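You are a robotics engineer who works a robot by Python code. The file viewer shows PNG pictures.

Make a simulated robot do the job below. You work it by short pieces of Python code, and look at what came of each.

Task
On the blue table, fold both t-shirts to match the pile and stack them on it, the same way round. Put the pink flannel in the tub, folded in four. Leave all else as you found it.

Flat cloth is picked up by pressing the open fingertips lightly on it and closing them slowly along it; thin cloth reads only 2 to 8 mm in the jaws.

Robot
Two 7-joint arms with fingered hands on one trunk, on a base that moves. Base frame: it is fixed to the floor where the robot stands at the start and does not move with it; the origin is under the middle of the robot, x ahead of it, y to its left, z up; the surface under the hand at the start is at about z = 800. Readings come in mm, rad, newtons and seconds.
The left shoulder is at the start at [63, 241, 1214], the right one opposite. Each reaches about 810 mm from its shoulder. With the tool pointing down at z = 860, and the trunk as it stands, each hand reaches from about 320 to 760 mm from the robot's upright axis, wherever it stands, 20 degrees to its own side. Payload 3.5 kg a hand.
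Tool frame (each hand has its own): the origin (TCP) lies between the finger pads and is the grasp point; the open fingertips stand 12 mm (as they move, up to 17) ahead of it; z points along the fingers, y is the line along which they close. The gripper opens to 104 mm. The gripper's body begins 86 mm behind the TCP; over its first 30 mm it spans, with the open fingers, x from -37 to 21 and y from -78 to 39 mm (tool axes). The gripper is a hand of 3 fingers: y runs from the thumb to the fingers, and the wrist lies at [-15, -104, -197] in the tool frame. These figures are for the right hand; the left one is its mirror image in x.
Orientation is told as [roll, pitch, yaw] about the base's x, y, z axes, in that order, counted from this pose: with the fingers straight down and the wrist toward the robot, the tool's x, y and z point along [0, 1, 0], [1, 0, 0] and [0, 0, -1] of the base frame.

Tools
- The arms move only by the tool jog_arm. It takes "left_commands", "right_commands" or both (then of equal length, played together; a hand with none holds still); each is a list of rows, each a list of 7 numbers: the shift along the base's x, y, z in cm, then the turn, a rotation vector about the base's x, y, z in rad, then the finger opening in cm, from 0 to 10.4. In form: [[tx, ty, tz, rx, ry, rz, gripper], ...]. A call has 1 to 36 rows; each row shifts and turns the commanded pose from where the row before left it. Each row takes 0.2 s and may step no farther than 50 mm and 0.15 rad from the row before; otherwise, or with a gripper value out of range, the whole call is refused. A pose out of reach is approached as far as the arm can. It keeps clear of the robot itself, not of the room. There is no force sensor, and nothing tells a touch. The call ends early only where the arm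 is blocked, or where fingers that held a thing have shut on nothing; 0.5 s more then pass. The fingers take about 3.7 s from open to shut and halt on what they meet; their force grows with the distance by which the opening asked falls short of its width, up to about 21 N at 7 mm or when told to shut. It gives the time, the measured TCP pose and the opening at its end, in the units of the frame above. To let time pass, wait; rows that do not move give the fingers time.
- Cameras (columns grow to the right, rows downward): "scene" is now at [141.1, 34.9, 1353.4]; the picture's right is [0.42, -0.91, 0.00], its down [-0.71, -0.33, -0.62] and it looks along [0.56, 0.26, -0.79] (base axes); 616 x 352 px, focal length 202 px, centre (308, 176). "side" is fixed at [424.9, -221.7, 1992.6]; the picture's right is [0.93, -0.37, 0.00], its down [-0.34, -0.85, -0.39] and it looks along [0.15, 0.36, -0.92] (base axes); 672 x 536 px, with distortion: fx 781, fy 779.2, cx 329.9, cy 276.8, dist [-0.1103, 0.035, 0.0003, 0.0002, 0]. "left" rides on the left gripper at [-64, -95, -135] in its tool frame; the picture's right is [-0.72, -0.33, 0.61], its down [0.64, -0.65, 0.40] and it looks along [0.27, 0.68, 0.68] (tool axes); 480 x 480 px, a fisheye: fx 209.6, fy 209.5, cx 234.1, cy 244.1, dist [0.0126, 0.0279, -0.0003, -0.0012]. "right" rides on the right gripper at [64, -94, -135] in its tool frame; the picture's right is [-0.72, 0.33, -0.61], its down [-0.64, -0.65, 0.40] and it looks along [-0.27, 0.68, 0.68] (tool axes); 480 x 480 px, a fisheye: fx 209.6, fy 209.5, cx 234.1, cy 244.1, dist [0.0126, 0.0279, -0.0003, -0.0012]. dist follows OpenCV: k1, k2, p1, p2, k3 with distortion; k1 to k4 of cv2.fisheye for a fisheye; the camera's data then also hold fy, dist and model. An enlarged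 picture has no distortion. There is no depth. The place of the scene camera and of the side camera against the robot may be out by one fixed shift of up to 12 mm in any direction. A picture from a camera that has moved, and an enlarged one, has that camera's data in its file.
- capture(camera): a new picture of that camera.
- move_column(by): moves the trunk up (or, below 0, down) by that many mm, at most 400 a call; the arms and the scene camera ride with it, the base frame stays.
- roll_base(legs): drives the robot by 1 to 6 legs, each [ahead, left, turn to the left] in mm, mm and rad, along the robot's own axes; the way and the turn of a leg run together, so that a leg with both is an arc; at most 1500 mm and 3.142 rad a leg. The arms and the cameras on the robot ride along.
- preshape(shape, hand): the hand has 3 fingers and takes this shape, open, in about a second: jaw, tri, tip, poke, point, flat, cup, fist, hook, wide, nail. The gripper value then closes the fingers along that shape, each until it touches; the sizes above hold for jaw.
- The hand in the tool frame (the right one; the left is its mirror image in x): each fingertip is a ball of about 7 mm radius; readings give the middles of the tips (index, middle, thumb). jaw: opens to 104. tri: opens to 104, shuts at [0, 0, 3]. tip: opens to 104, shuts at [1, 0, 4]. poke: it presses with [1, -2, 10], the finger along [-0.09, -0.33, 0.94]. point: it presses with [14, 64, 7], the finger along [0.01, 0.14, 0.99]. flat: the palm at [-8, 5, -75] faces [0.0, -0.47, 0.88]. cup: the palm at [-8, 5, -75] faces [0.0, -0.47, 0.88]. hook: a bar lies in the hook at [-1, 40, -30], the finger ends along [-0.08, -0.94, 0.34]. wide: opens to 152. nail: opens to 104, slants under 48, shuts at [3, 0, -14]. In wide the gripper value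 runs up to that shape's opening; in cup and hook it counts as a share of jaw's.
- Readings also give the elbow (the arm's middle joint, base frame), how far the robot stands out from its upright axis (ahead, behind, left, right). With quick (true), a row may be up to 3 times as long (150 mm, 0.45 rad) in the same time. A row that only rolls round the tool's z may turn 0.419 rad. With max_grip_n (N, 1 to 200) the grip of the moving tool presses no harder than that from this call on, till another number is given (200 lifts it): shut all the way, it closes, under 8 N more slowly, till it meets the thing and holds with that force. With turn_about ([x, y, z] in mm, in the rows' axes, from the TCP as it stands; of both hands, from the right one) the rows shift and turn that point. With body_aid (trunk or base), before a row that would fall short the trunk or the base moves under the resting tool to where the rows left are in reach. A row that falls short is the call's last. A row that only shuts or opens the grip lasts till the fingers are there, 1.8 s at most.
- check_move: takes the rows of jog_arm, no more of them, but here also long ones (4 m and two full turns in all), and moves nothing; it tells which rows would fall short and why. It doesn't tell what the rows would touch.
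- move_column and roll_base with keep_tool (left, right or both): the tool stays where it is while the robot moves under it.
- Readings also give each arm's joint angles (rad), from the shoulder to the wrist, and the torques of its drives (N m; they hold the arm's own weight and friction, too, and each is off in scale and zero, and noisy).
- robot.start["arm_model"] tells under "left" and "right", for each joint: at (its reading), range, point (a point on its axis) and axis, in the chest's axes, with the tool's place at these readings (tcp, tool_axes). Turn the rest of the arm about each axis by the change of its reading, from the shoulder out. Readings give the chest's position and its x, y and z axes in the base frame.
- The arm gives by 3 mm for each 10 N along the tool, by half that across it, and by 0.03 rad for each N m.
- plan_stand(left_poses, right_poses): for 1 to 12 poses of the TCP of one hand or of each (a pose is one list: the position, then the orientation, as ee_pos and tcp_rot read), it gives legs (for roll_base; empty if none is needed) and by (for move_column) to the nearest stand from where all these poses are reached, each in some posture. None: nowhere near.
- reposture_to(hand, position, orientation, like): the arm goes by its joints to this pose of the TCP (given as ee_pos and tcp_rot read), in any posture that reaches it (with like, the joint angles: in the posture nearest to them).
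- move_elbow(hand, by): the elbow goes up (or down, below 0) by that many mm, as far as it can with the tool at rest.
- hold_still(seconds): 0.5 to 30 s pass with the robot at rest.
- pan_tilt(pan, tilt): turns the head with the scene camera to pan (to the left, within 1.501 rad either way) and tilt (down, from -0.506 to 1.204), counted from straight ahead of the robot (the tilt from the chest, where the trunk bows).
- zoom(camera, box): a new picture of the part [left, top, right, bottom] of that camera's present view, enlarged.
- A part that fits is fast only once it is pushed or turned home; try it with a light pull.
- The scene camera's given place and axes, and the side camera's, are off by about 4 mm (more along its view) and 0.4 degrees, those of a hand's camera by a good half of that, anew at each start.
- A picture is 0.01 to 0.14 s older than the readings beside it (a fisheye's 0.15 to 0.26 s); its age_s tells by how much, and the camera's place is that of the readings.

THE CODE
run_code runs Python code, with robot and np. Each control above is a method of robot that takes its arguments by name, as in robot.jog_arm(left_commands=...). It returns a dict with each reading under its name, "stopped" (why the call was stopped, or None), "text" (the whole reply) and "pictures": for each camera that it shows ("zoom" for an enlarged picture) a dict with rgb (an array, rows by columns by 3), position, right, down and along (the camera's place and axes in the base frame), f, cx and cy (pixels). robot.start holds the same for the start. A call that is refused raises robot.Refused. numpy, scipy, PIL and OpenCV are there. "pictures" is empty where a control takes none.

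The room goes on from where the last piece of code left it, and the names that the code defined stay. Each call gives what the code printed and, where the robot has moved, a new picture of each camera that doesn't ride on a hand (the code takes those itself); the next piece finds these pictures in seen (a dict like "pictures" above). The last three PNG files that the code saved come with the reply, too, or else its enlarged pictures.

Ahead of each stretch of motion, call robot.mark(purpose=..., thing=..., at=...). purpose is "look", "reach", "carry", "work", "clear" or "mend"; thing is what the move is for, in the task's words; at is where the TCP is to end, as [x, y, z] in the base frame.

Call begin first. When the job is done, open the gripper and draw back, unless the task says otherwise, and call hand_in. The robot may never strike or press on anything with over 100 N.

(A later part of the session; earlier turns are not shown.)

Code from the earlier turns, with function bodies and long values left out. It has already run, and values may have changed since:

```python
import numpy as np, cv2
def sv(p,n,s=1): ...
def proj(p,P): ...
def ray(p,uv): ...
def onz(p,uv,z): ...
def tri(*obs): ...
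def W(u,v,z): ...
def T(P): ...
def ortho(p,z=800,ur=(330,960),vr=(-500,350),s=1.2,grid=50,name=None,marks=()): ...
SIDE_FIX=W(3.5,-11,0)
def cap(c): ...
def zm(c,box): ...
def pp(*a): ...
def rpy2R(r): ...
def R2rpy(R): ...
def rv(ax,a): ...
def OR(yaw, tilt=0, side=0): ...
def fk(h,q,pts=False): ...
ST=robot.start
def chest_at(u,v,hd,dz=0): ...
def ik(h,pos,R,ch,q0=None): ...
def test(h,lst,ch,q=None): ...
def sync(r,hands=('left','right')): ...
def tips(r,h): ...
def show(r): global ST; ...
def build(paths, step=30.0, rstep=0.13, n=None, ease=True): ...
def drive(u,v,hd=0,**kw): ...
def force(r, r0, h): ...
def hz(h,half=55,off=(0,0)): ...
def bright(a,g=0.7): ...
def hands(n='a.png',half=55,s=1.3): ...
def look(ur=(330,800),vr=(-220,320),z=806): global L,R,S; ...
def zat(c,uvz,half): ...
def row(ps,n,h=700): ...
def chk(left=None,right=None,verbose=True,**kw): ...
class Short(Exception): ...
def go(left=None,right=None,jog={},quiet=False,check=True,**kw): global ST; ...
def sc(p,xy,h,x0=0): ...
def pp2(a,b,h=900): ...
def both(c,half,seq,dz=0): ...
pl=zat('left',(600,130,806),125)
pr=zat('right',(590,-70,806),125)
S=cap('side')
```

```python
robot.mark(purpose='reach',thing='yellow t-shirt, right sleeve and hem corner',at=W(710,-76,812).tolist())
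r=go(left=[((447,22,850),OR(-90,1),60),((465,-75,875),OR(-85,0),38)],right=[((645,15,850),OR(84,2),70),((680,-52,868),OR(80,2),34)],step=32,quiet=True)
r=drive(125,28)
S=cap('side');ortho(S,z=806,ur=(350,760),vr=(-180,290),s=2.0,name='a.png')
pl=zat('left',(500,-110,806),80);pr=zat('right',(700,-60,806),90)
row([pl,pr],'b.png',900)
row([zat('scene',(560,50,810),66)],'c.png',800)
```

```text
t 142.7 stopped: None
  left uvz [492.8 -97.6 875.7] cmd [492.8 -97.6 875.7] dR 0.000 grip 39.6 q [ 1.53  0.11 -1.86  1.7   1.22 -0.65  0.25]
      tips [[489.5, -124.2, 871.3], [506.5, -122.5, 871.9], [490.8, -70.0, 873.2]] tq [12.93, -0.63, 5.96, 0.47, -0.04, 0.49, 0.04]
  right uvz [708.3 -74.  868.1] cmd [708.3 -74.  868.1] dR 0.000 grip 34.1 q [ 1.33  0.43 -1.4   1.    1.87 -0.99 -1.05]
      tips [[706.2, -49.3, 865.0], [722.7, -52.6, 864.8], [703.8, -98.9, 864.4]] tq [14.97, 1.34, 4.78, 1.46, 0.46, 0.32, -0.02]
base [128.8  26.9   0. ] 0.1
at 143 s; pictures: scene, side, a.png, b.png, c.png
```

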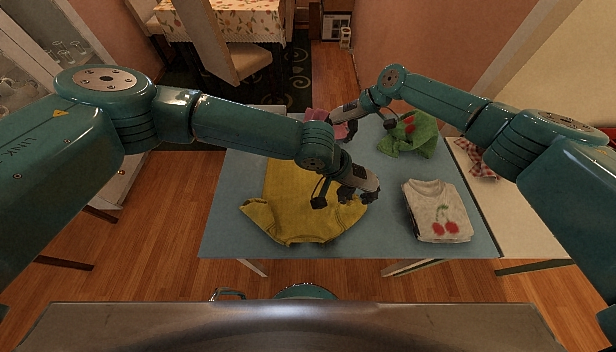

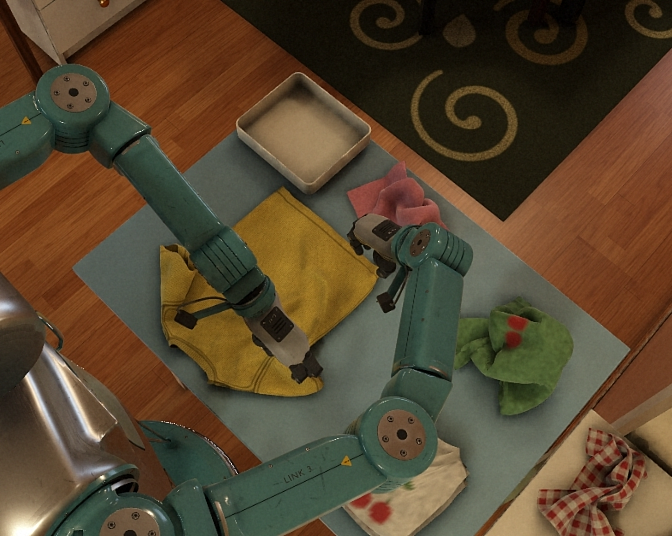

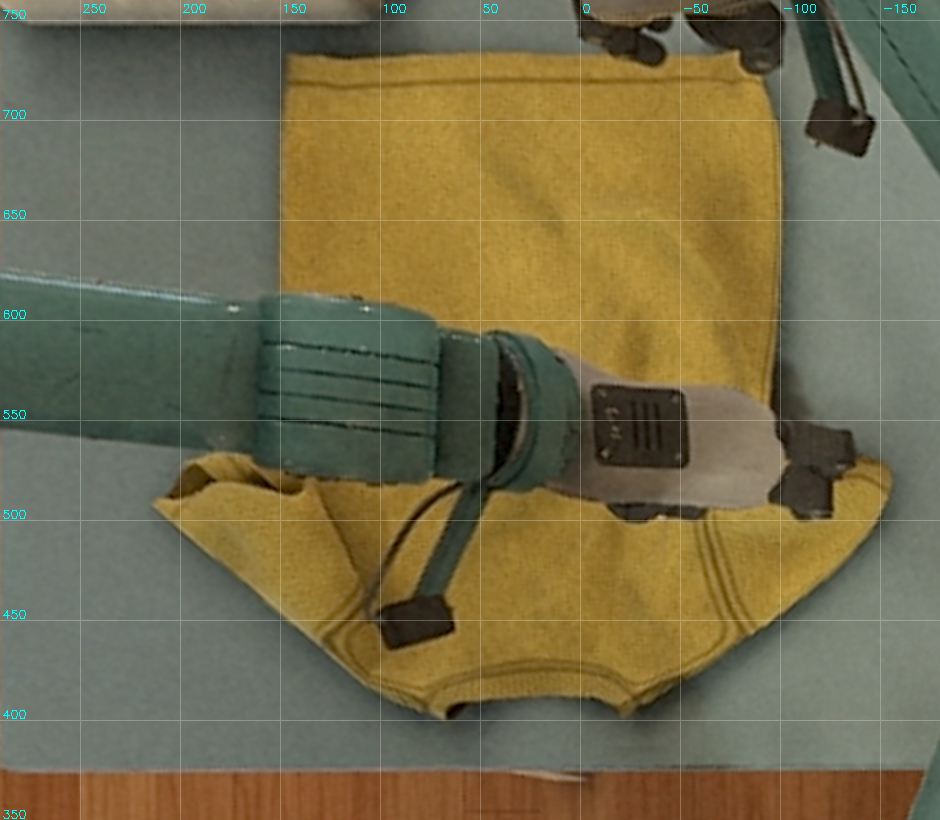

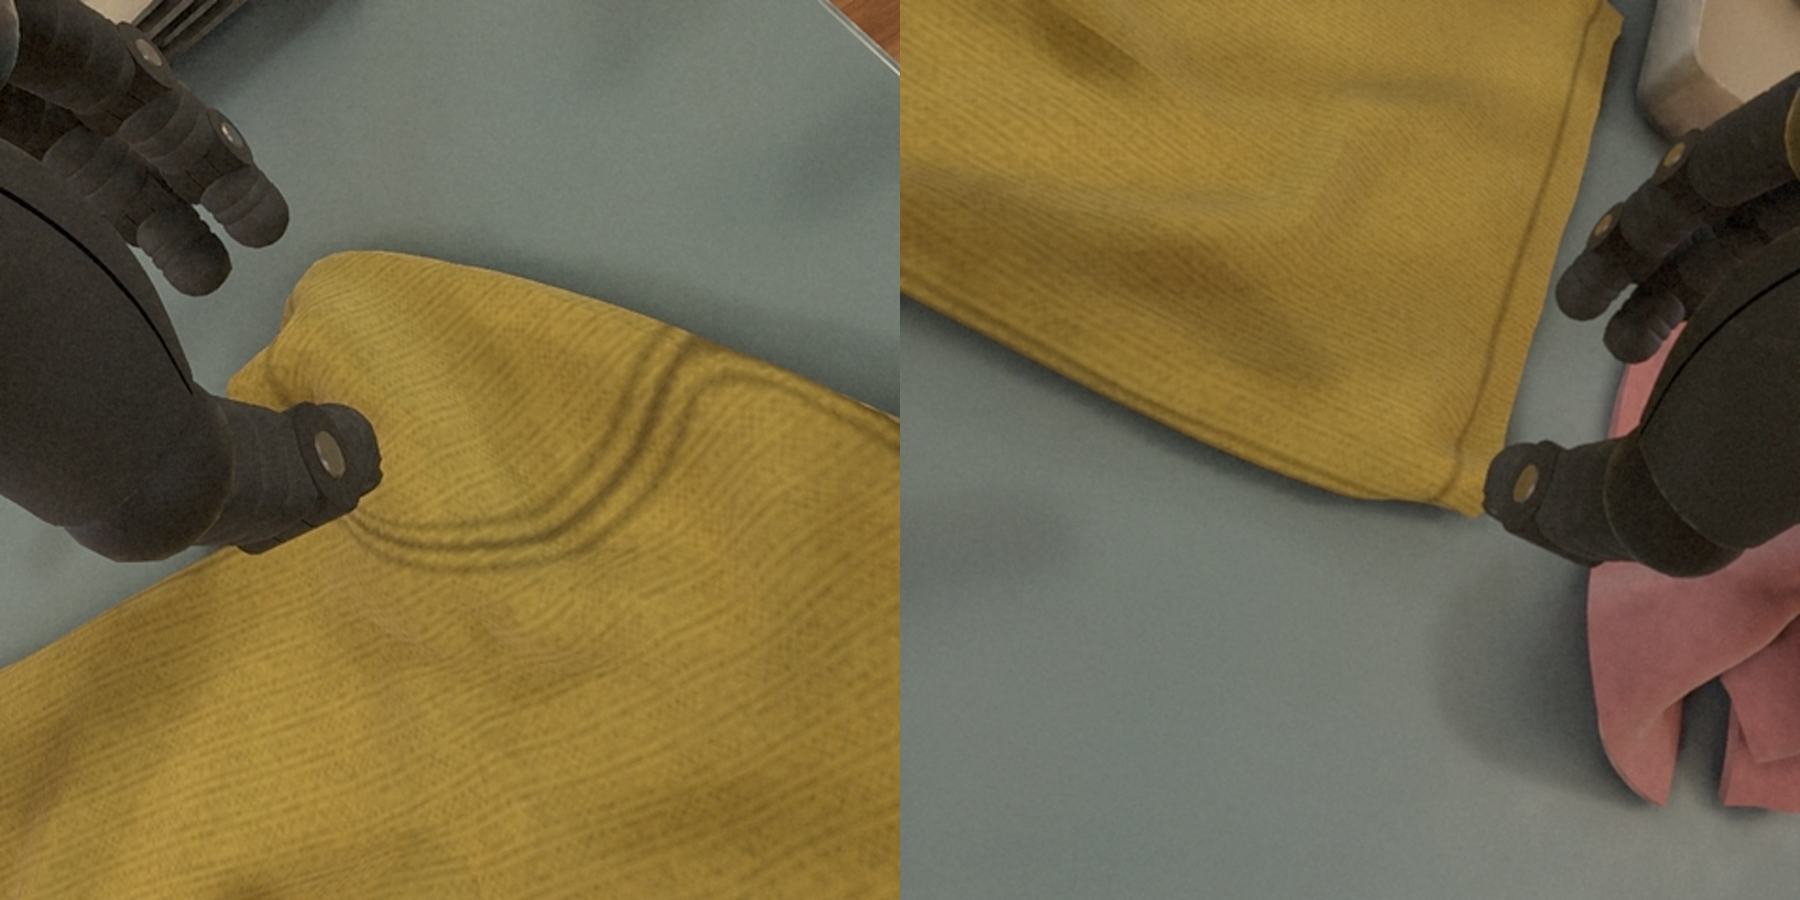

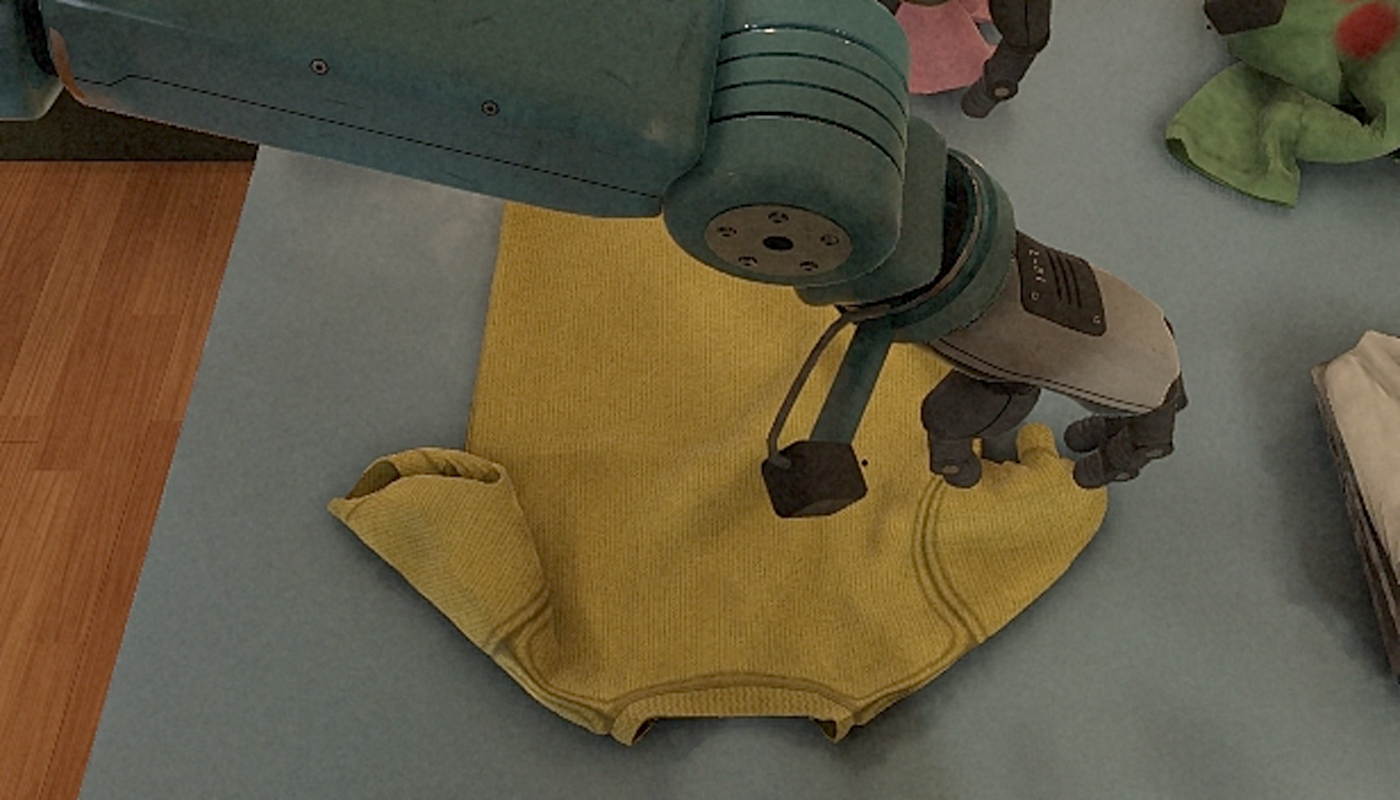

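```python
r=go(left=[((512,-136,842),OR(-90,-1),33),((513,-137,811.5),OR(-90,-1),33)],right=[((711,-80,840),OR(84,3),27),((711,-80,811.5),OR(84,3),27)],step=18)
a=np.hstack([hz('left',60)['rgb'],hz('right',60)['rgb']])
robot.mark(purpose='work',thing='yellow t-shirt, fold right side in',at=W(712,-22,824).tolist())
r=go(left=[((513,-122,811),OR(-90,-2),0)],right=[((712,-68,811),OR(84,2),0)],n=8,ease=False,jog=dict(max_grip_n=12))
b=np.hstack([hz('left',60)['rgb'],hz('right',60)['rgb']])
sv(bright(np.vstack([a,b])),'a.png',1.1)
```

```text
t 144.7 stopped: None
  left uvz [ 512.8 -137.5  812.6] cmd [ 513.  -137.   811.5] dR 0.002 grip 33.2 q [ 1.24 -0.05 -1.69  1.29  1.3  -0.75 -0.24]
      tips [[506.7, -159.5, 808.4], [524.0, -161.9, 809.7], [512.4, -115.3, 809.2]] tq [12.58, -2.4, 4.5, 1.44, 0.17, 0.33, 0.07]
  right uvz [711.3 -79.9 813.4] cmd [711.  -80.  811.5] dR 0.004 grip 25.7 q [ 1.24  0.3  -1.35  0.7   1.94 -1.04 -1.36]
      tips [[707.2, -59.6, 810.8], [723.8, -60.7, 811.2], [708.0, -101.1, 809.1]] tq [13.18, 0.19, 2.67, 1.16, 0.35, 0.09, -0.13]
t 147.2 stopped: None
  left uvz [ 512.8 -123.1  811.4] cmd [ 513. -122.  811.] dR 0.002 grip 10.3 q [ 1.22 -0.   -1.65  1.34  1.25 -0.8  -0.24]
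      tips [[507.3, -133.4, 808.6], [523.5, -133.6, 808.4], [511.9, -117.6, 810.8]] tq [12.47, -2.09, 4.91, 1.26, 0.21, 0.26, -0.09]
  right uvz [712.3 -68.6 812.2] cmd [712. -68. 811.] dR 0.003 grip 8.8 q [ 1.25  0.26 -1.36  0.68  1.92 -1.03 -1.34]
      tips [[707.1, -59.8, 809.2], [724.3, -62.0, 809.9], [709.9, -74.1, 811.6]] tq [13.53, 0.83, 2.75, 1.41, 0.25, 0.2, -0.1]
at 147 s; pictures: scene, side, a.png
```

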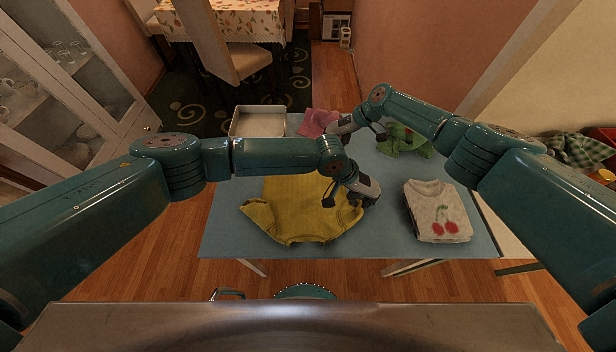

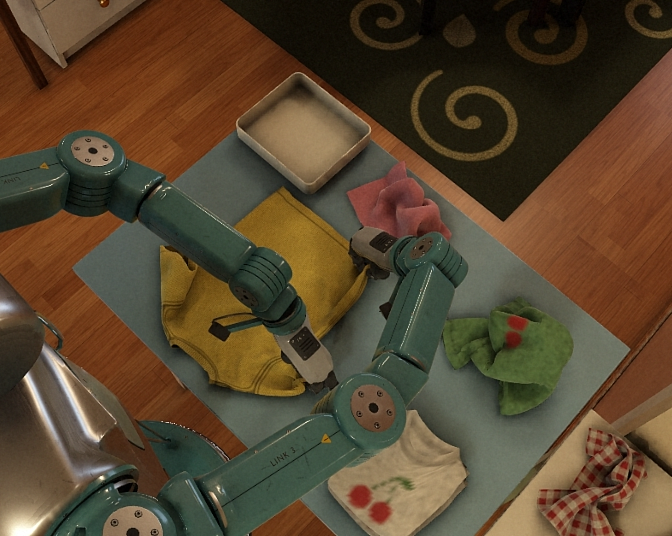

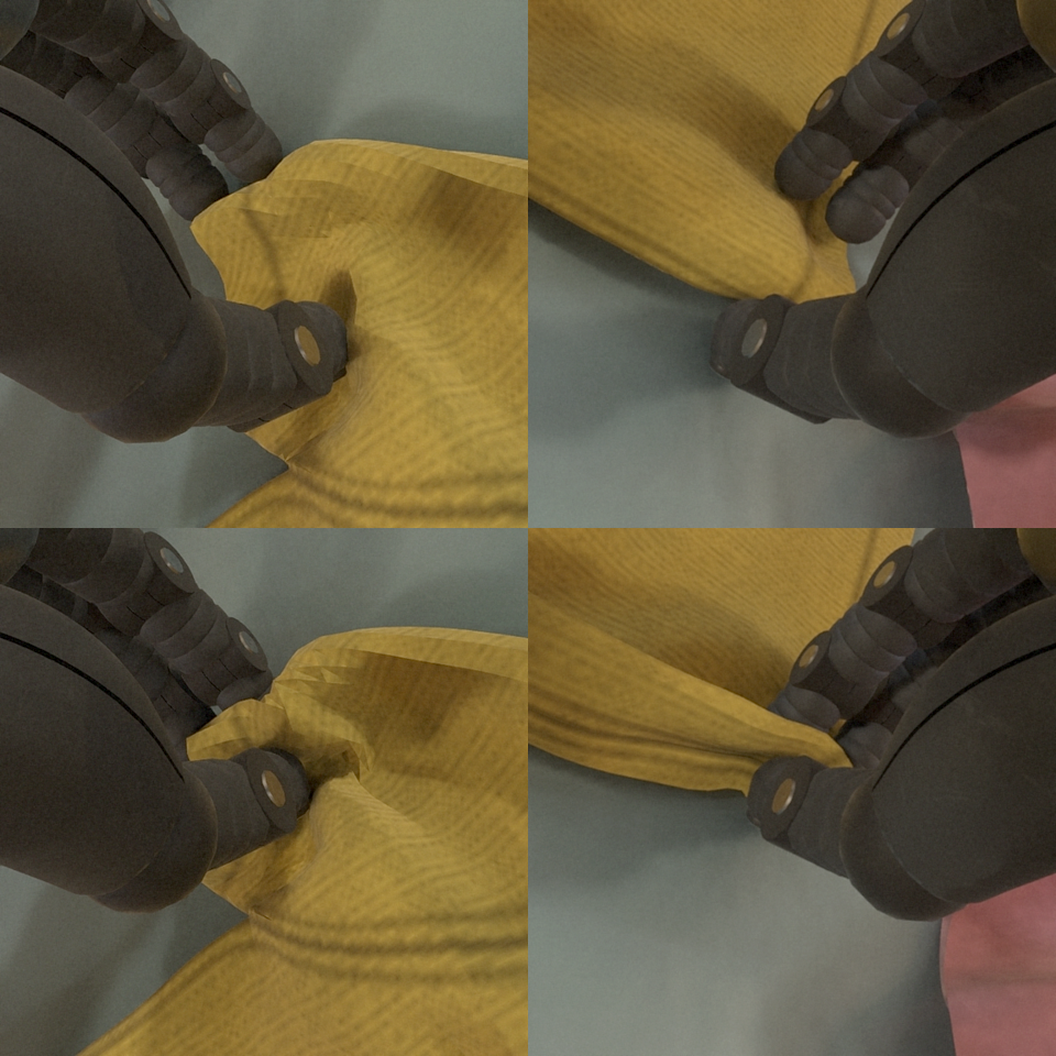

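```python
lp=[((512,-105,845),OR(-90,6),0),((510,-55,868),OR(-90,16),0),((508,5,850),OR(-90,28),0),((508,32,828),OR(-90,34),0)]
rp=[((712,-66,824),OR(84,-2),0),((712,-52,834),OR(82,-9),0),((712,-32,832),OR(80,-16),0),((712,-18,823),OR(80,-20),0)]
r=go(left=lp,right=rp,step=18)
S=cap('side');ortho(S,z=808,ur=(350,760),vr=(-180,290),s=2.0,name='a.png')
R=cap('right');L=cap('left')
sv(np.hstack([bright(L['rgb']),bright(R['rgb'])]),'b.png',1.6)
row([zat('scene',(560,50,810),66)],'c.png',800)
```

```text
t 150.3 stopped: None
  left uvz [508.2  32.  827.8] cmd [508.  32. 828.] dR 0.005 grip 9.9 q [ 0.71  0.65 -1.17  1.65  2.07 -0.65 -1.44]
      tips [[502.7, 21.9, 831.5], [519.6, 21.6, 830.7], [507.3, 36.1, 824.1]] tq [10.48, 1.53, 3.94, 3.69, 0.56, 0.08, 0.08]
  right uvz [712.1 -18.6 822.8] cmd [712. -18. 823.] dR 0.005 grip 4.4 q [ 1.38 -0.09 -1.56  0.4   1.66 -1.12 -0.98]
      tips [[706.8, -10.9, 816.4], [724.5, -15.0, 817.6], [710.1, -24.5, 823.3]] tq [16.2, -0.42, 2.03, 0.66, 0.19, 0.26, -0.03]
at 151 s; pictures: scene, side, a.png, b.png, c.png
```

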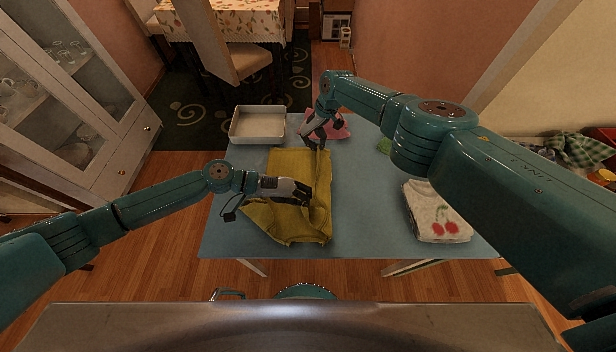

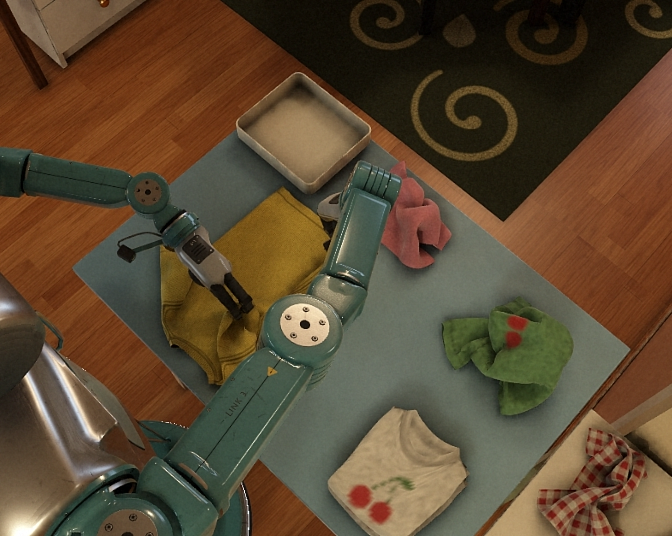

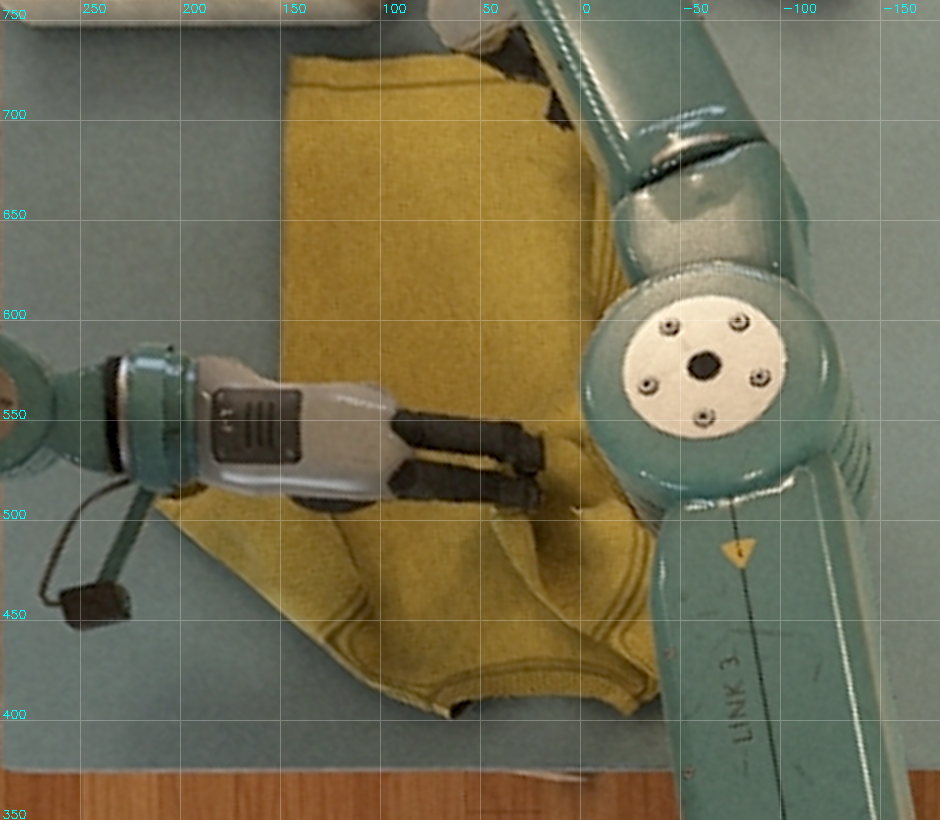

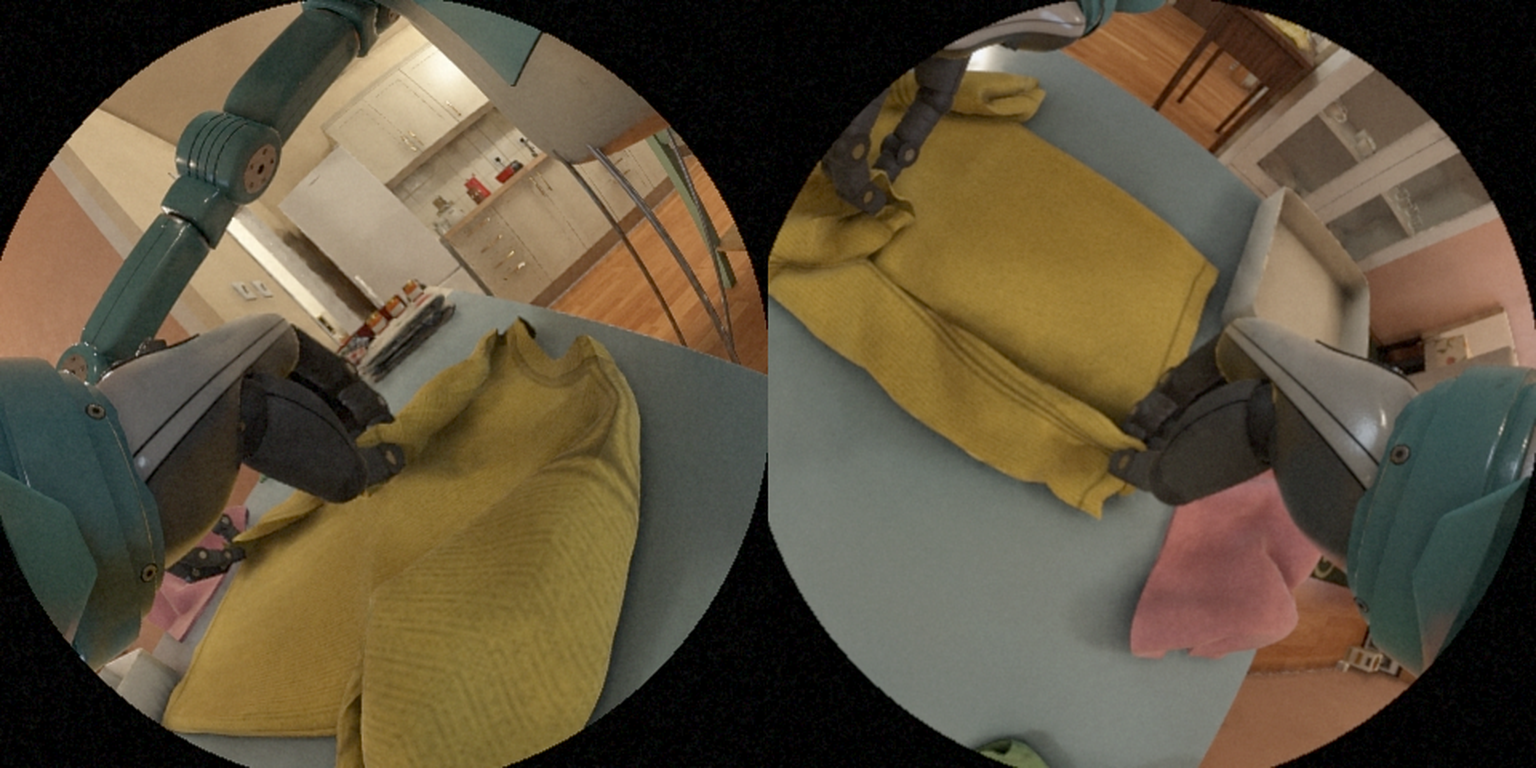

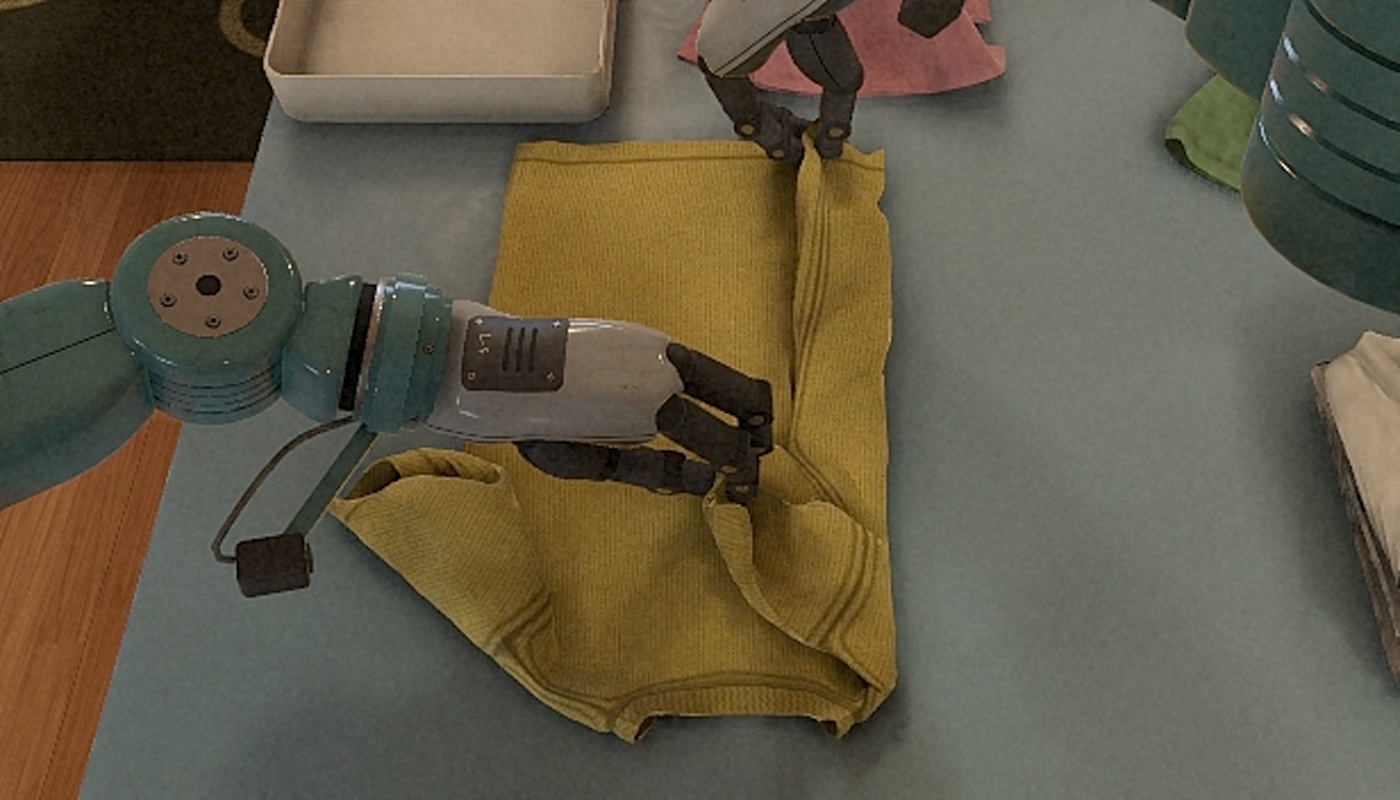

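```python
ps=zat('scene',(560,50,810),66)
a=ortho(R,z=810,ur=(380,760),vr=(-120,230),s=2.0);b=ortho(ps,z=810,ur=(380,760),vr=(-120,230),s=2.0)
sv(np.hstack([a,b]),'a.png')
```

```text
at 151 s; pictures: a.png
```

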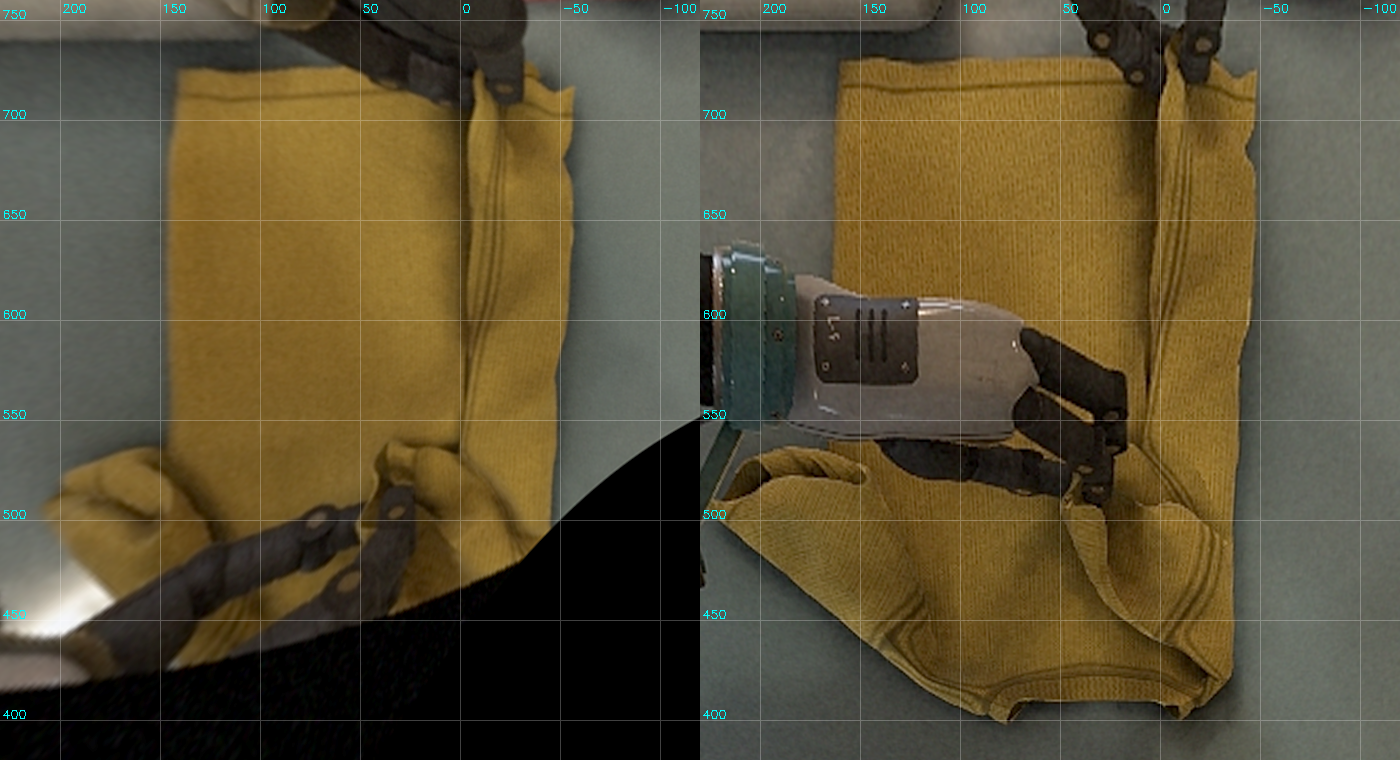

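```python
SCENE_FIX=W(1.5,-11.5,0)
def _fix(c,p):
    if c=='side': p['position']=p['position']+SIDE_FIX
    if c=='scene': p['position']=p['position']+SCENE_FIX
    return p
def cap(c): return _fix(c,robot.capture(camera=c)['pictures'][c])
def zm(c,box): return _fix(c,robot.zoom(camera=c,box=box)['pictures']['zoom'])
r=go(right=[((711,-7,822),OR(78,-18),0)],n=3,quiet=True)
robot.mark(purpose='clear',thing='yellow t-shirt',at=W(690,20,870).tolist())
r=go(left=[((508,38,829),None,24)],right=[((710,-4,824),OR(78,-16),22)],n=5,ease=False,quiet=True)
robot.mark(purpose='reach',thing='yellow t-shirt, left sleeve and hem corner',at=W(712,128,812).tolist())
lp=[((510,72,848),OR(-90,30),28),((560,170,905),OR(-86,12),28),((680,150,880),OR(-82,3),27),((710,130,858),OR(-82,3),27)]
rp=[((706,12,850),OR(78,-10),28),((640,0,905),OR(82,-2),30),((520,90,890),OR(88,0),33),((500,165,872),OR(90,0),34)]
r=go(left=lp,right=rp,step=36)
S=cap('side');ps=zat('scene',(560,50,810),66)
a=ortho(S,z=808,ur=(380,760),vr=(-100,250),s=2.0);b=ortho(ps,z=808,ur=(380,760),vr=(-100,250),s=2.0)
sv(np.hstack([a,b]),'a.png')
pl=zat('left',(700,110,806),90);pr=zat('right',(495,165,812),80)
row([pl,pr],'b.png',900)
```

```text
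t 156.2 stopped: None
  left uvz [709.9 129.6 857.4] cmd [710. 130. 858.] dR 0.003 grip 26.6 q [ 1.26  0.39 -1.28  0.93  1.81 -1.06 -1.13]
      tips [[706.8, 107.3, 854.0], [723.7, 110.2, 854.6], [706.4, 151.1, 853.1]] tq [15.62, 1.19, 4.36, 1.75, 0.48, 0.25, 0.09]
  right uvz [500.4 164.7 871.8] cmd [500. 165. 872.] dR 0.006 grip 33.2 q [ 1.37  0.1  -1.68  1.59  1.27 -0.8  -0.04]
      tips [[494.1, 188.5, 868.4], [512.5, 187.7, 868.3], [500.2, 140.4, 868.7]] tq [11.68, -0.94, 5.56, 1.87, 0.04, 0.71, 0.01]
at 156 s; pictures: scene, side, a.png, b.png
```

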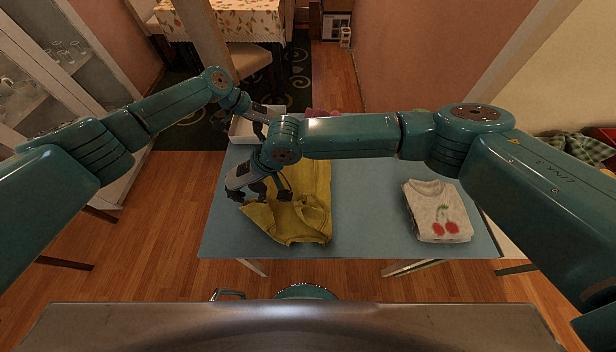

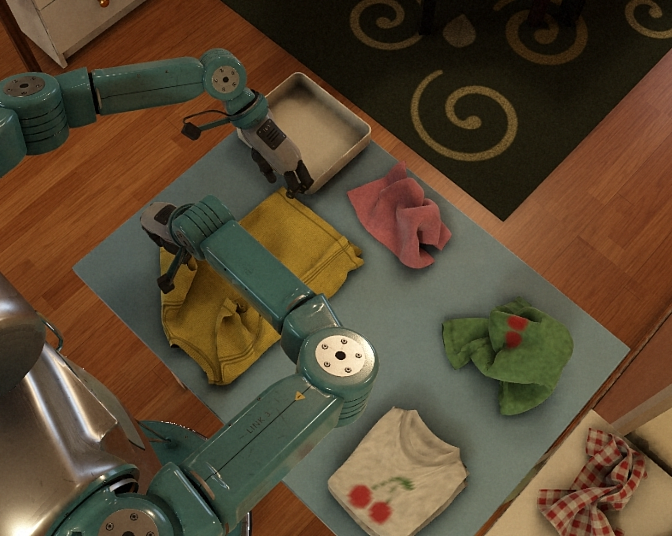

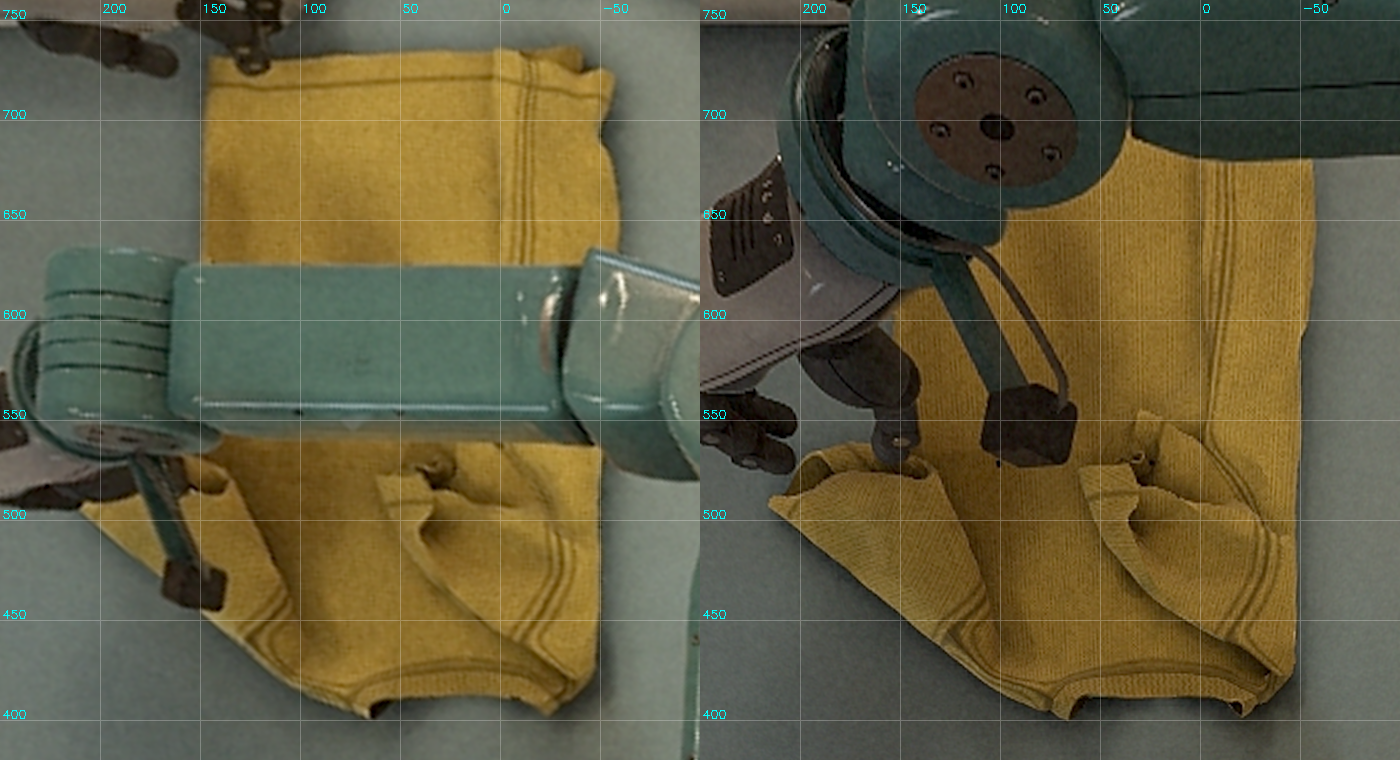

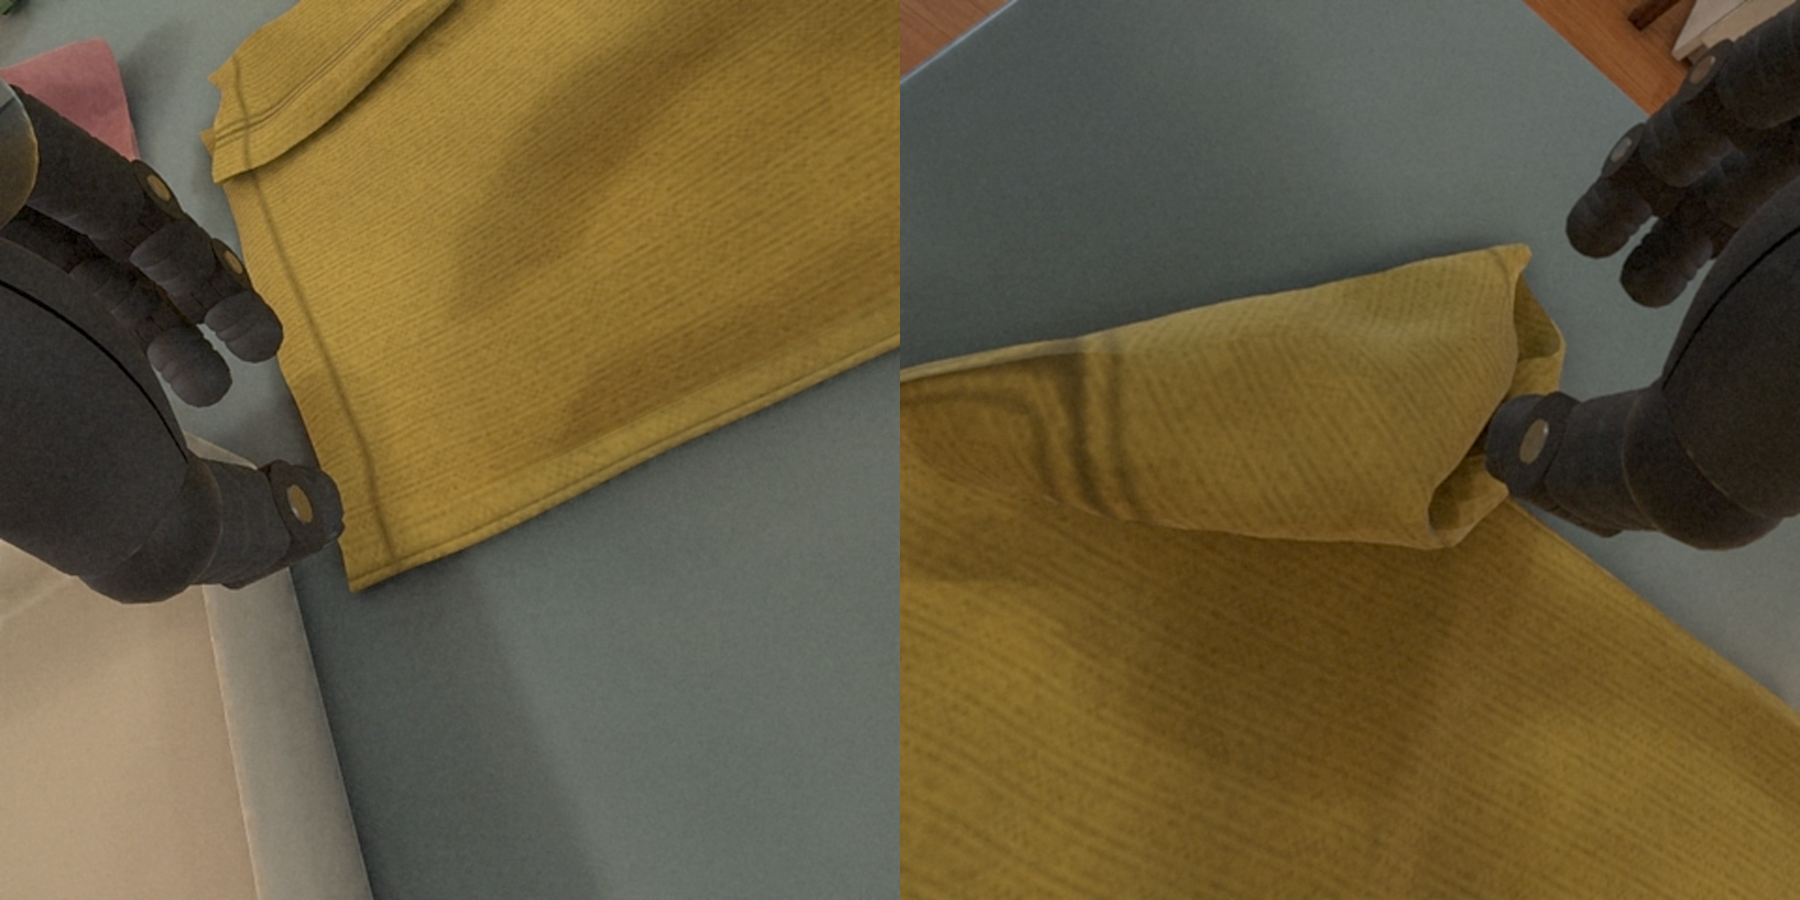

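```python
pp(sc(pr,(1440,547),900,900),(ps,proj(ps,W(527,135,808))),(S,proj(S,W(521,137,808))))
pp(sc(pr,(1525,246),900,900),(ps,proj(ps,W(510,215,808))),(S,proj(S,W(509,212,808))))
print(T(onz(*sc(pl,(352,592),900),806)).round(),T(onz(*sc(pl,(520,522),900),804)).round())
```

```text
[518.3 132.8 820.2] [3.5 2.7 1.2]
[506.2 212.1 812.7] [3.7 1.7 3.1]
[727. 149. 806.] [683. 151. 804.]
at 156 s; pictures: none, as the robot has not moved
```

```python
r=go(right=[((502,140,850),OR(90,0),33),((502,140,817),OR(90,0),33)],left=[((709,135,838),OR(-84,2),27),((709,135,811.5),OR(-84,2),27)],step=18)
a=np.hstack([hz('left',60)['rgb'],hz('right',60)['rgb']])
robot.mark(purpose='work',thing='yellow t-shirt, fold left side in',at=W(710,65,824).tolist())
r=go(right=[((502,153,817),OR(90,0),0)],left=[((710,123,811),OR(-84,1),0)],n=8,ease=False,jog=dict(max_grip_n=12))
b=np.hstack([hz('left',60)['rgb'],hz('right',60)['rgb']])
sv(bright(np.vstack([a,b])),'a.png',1.1)
```

```text
t 157.9 stopped: None
  left uvz [709.3 134.3 813. ] cmd [709.  135.  811.5] dR 0.004 grip 27.1 q [ 1.2   0.3  -1.25  0.73  1.82 -1.06 -1.31]
      tips [[705.5, 112.3, 809.3], [722.5, 114.6, 809.9], [706.4, 156.0, 809.0]] tq [14.33, -0.26, 2.37, 0.81, 0.17, 0.01, -0.05]
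  right uvz [502.6 139.3 816.5] cmd [502. 140. 817.] dR 0.002 grip 33.2 q [ 1.28  0.15 -1.74  1.54  1.25 -0.7  -0.15]
      tips [[496.0, 163.1, 813.1], [514.4, 162.4, 813.0], [502.5, 115.1, 813.4]] tq [11.57, -0.79, 5.17, 2.18, 0.09, 0.55, 0.01]
t 160.0 stopped: None
  left uvz [710.8 122.9 812.1] cmd [710. 123. 811.] dR 0.006 grip 8.6 q [ 1.21  0.26 -1.26  0.71  1.79 -1.05 -1.29]
      tips [[704.9, 114.3, 809.4], [722.8, 116.5, 810.2], [708.8, 130.1, 811.4]] tq [13.39, -0.92, 2.55, 0.96, 0.21, 0.04, -0.09]
  right uvz [501.9 152.6 816.5] cmd [502. 153. 817.] dR 0.002 grip 0.0 q [ 1.28  0.11 -1.74  1.5   1.25 -0.7  -0.15]
      tips [[496.1, 157.7, 812.3], [512.9, 157.9, 811.9], [501.7, 142.1, 813.1]] tq [12.0, -1.41, 5.05, 1.47, 0.24, 0.42, -0.09]
at 161 s; pictures: scene, side, a.png
```

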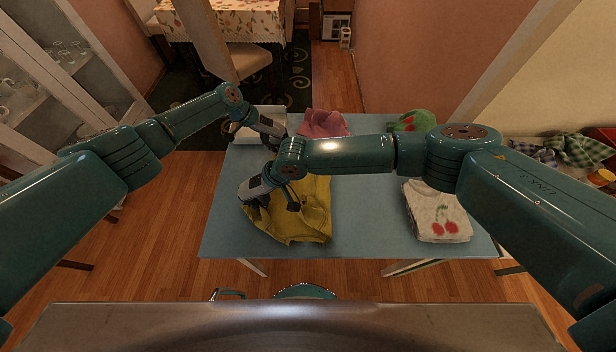

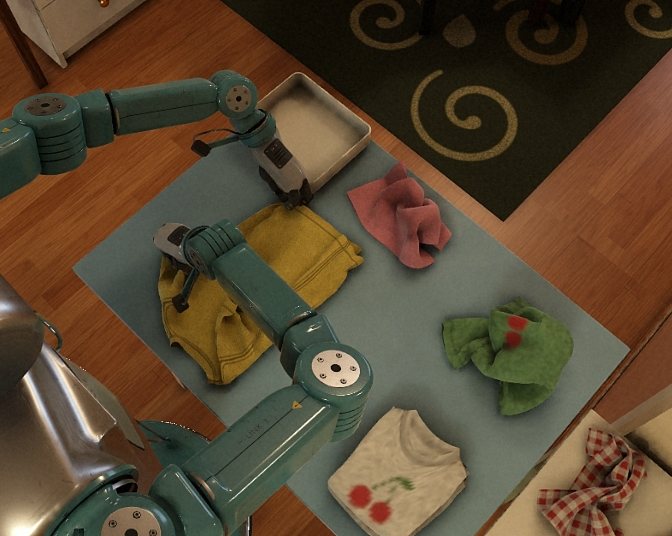

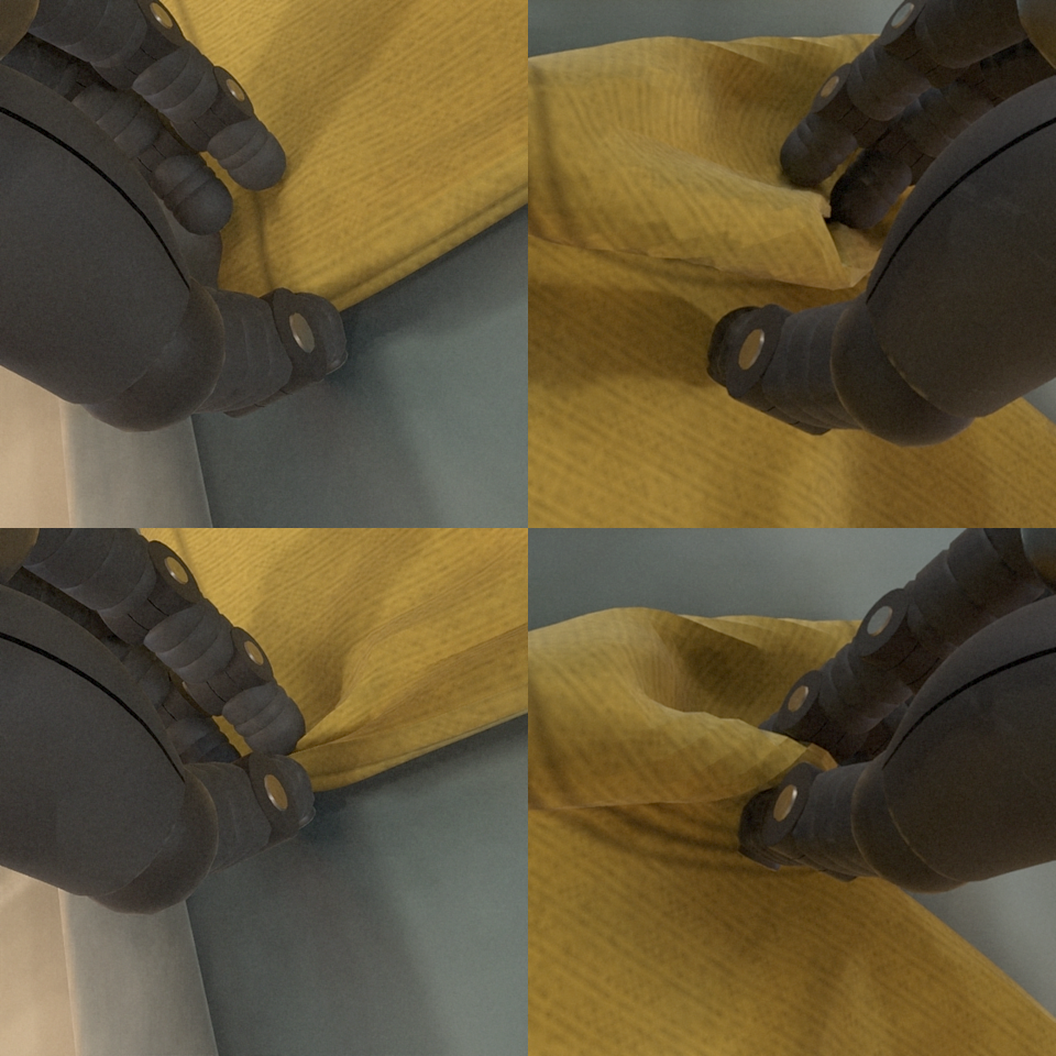

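```python
try:
    r=go(right=[((500,140,845),OR(90,6),0)],left=[((710,120,824),OR(-84,-2),0)],step=12)
except Short as e: print(e)
row([hz('left',60),hz('right',75)],'a.png')
row([zat('scene',(500,150,825),30)],'c.png',600)
```

```text
t 161.9 stopped: None
  left uvz [710.2 119.5 822.9] cmd [710. 120. 824.] dR 0.004 grip 7.0 q [ 1.27  0.27 -1.35  0.78  1.79 -1.05 -1.18]
      tips [[704.3, 111.0, 819.8], [721.1, 113.6, 820.3], [708.9, 125.0, 821.6]] tq [16.59, -0.44, 3.72, 1.34, 0.49, 0.13, 0.06]
  right uvz [500.8 139.9 844.6] cmd [500. 140. 845.] dR 0.004 grip 0.0 q [ 1.28  0.23 -1.7   1.65  1.25 -0.65 -0.15]
      tips [[494.6, 143.1, 841.2], [512.5, 142.2, 841.2], [501.7, 130.9, 839.8]] tq [11.51, -0.5, 5.68, 2.1, 0.23, 0.74, -0.06]
at 162 s; pictures: scene, side, a.png, c.png
```

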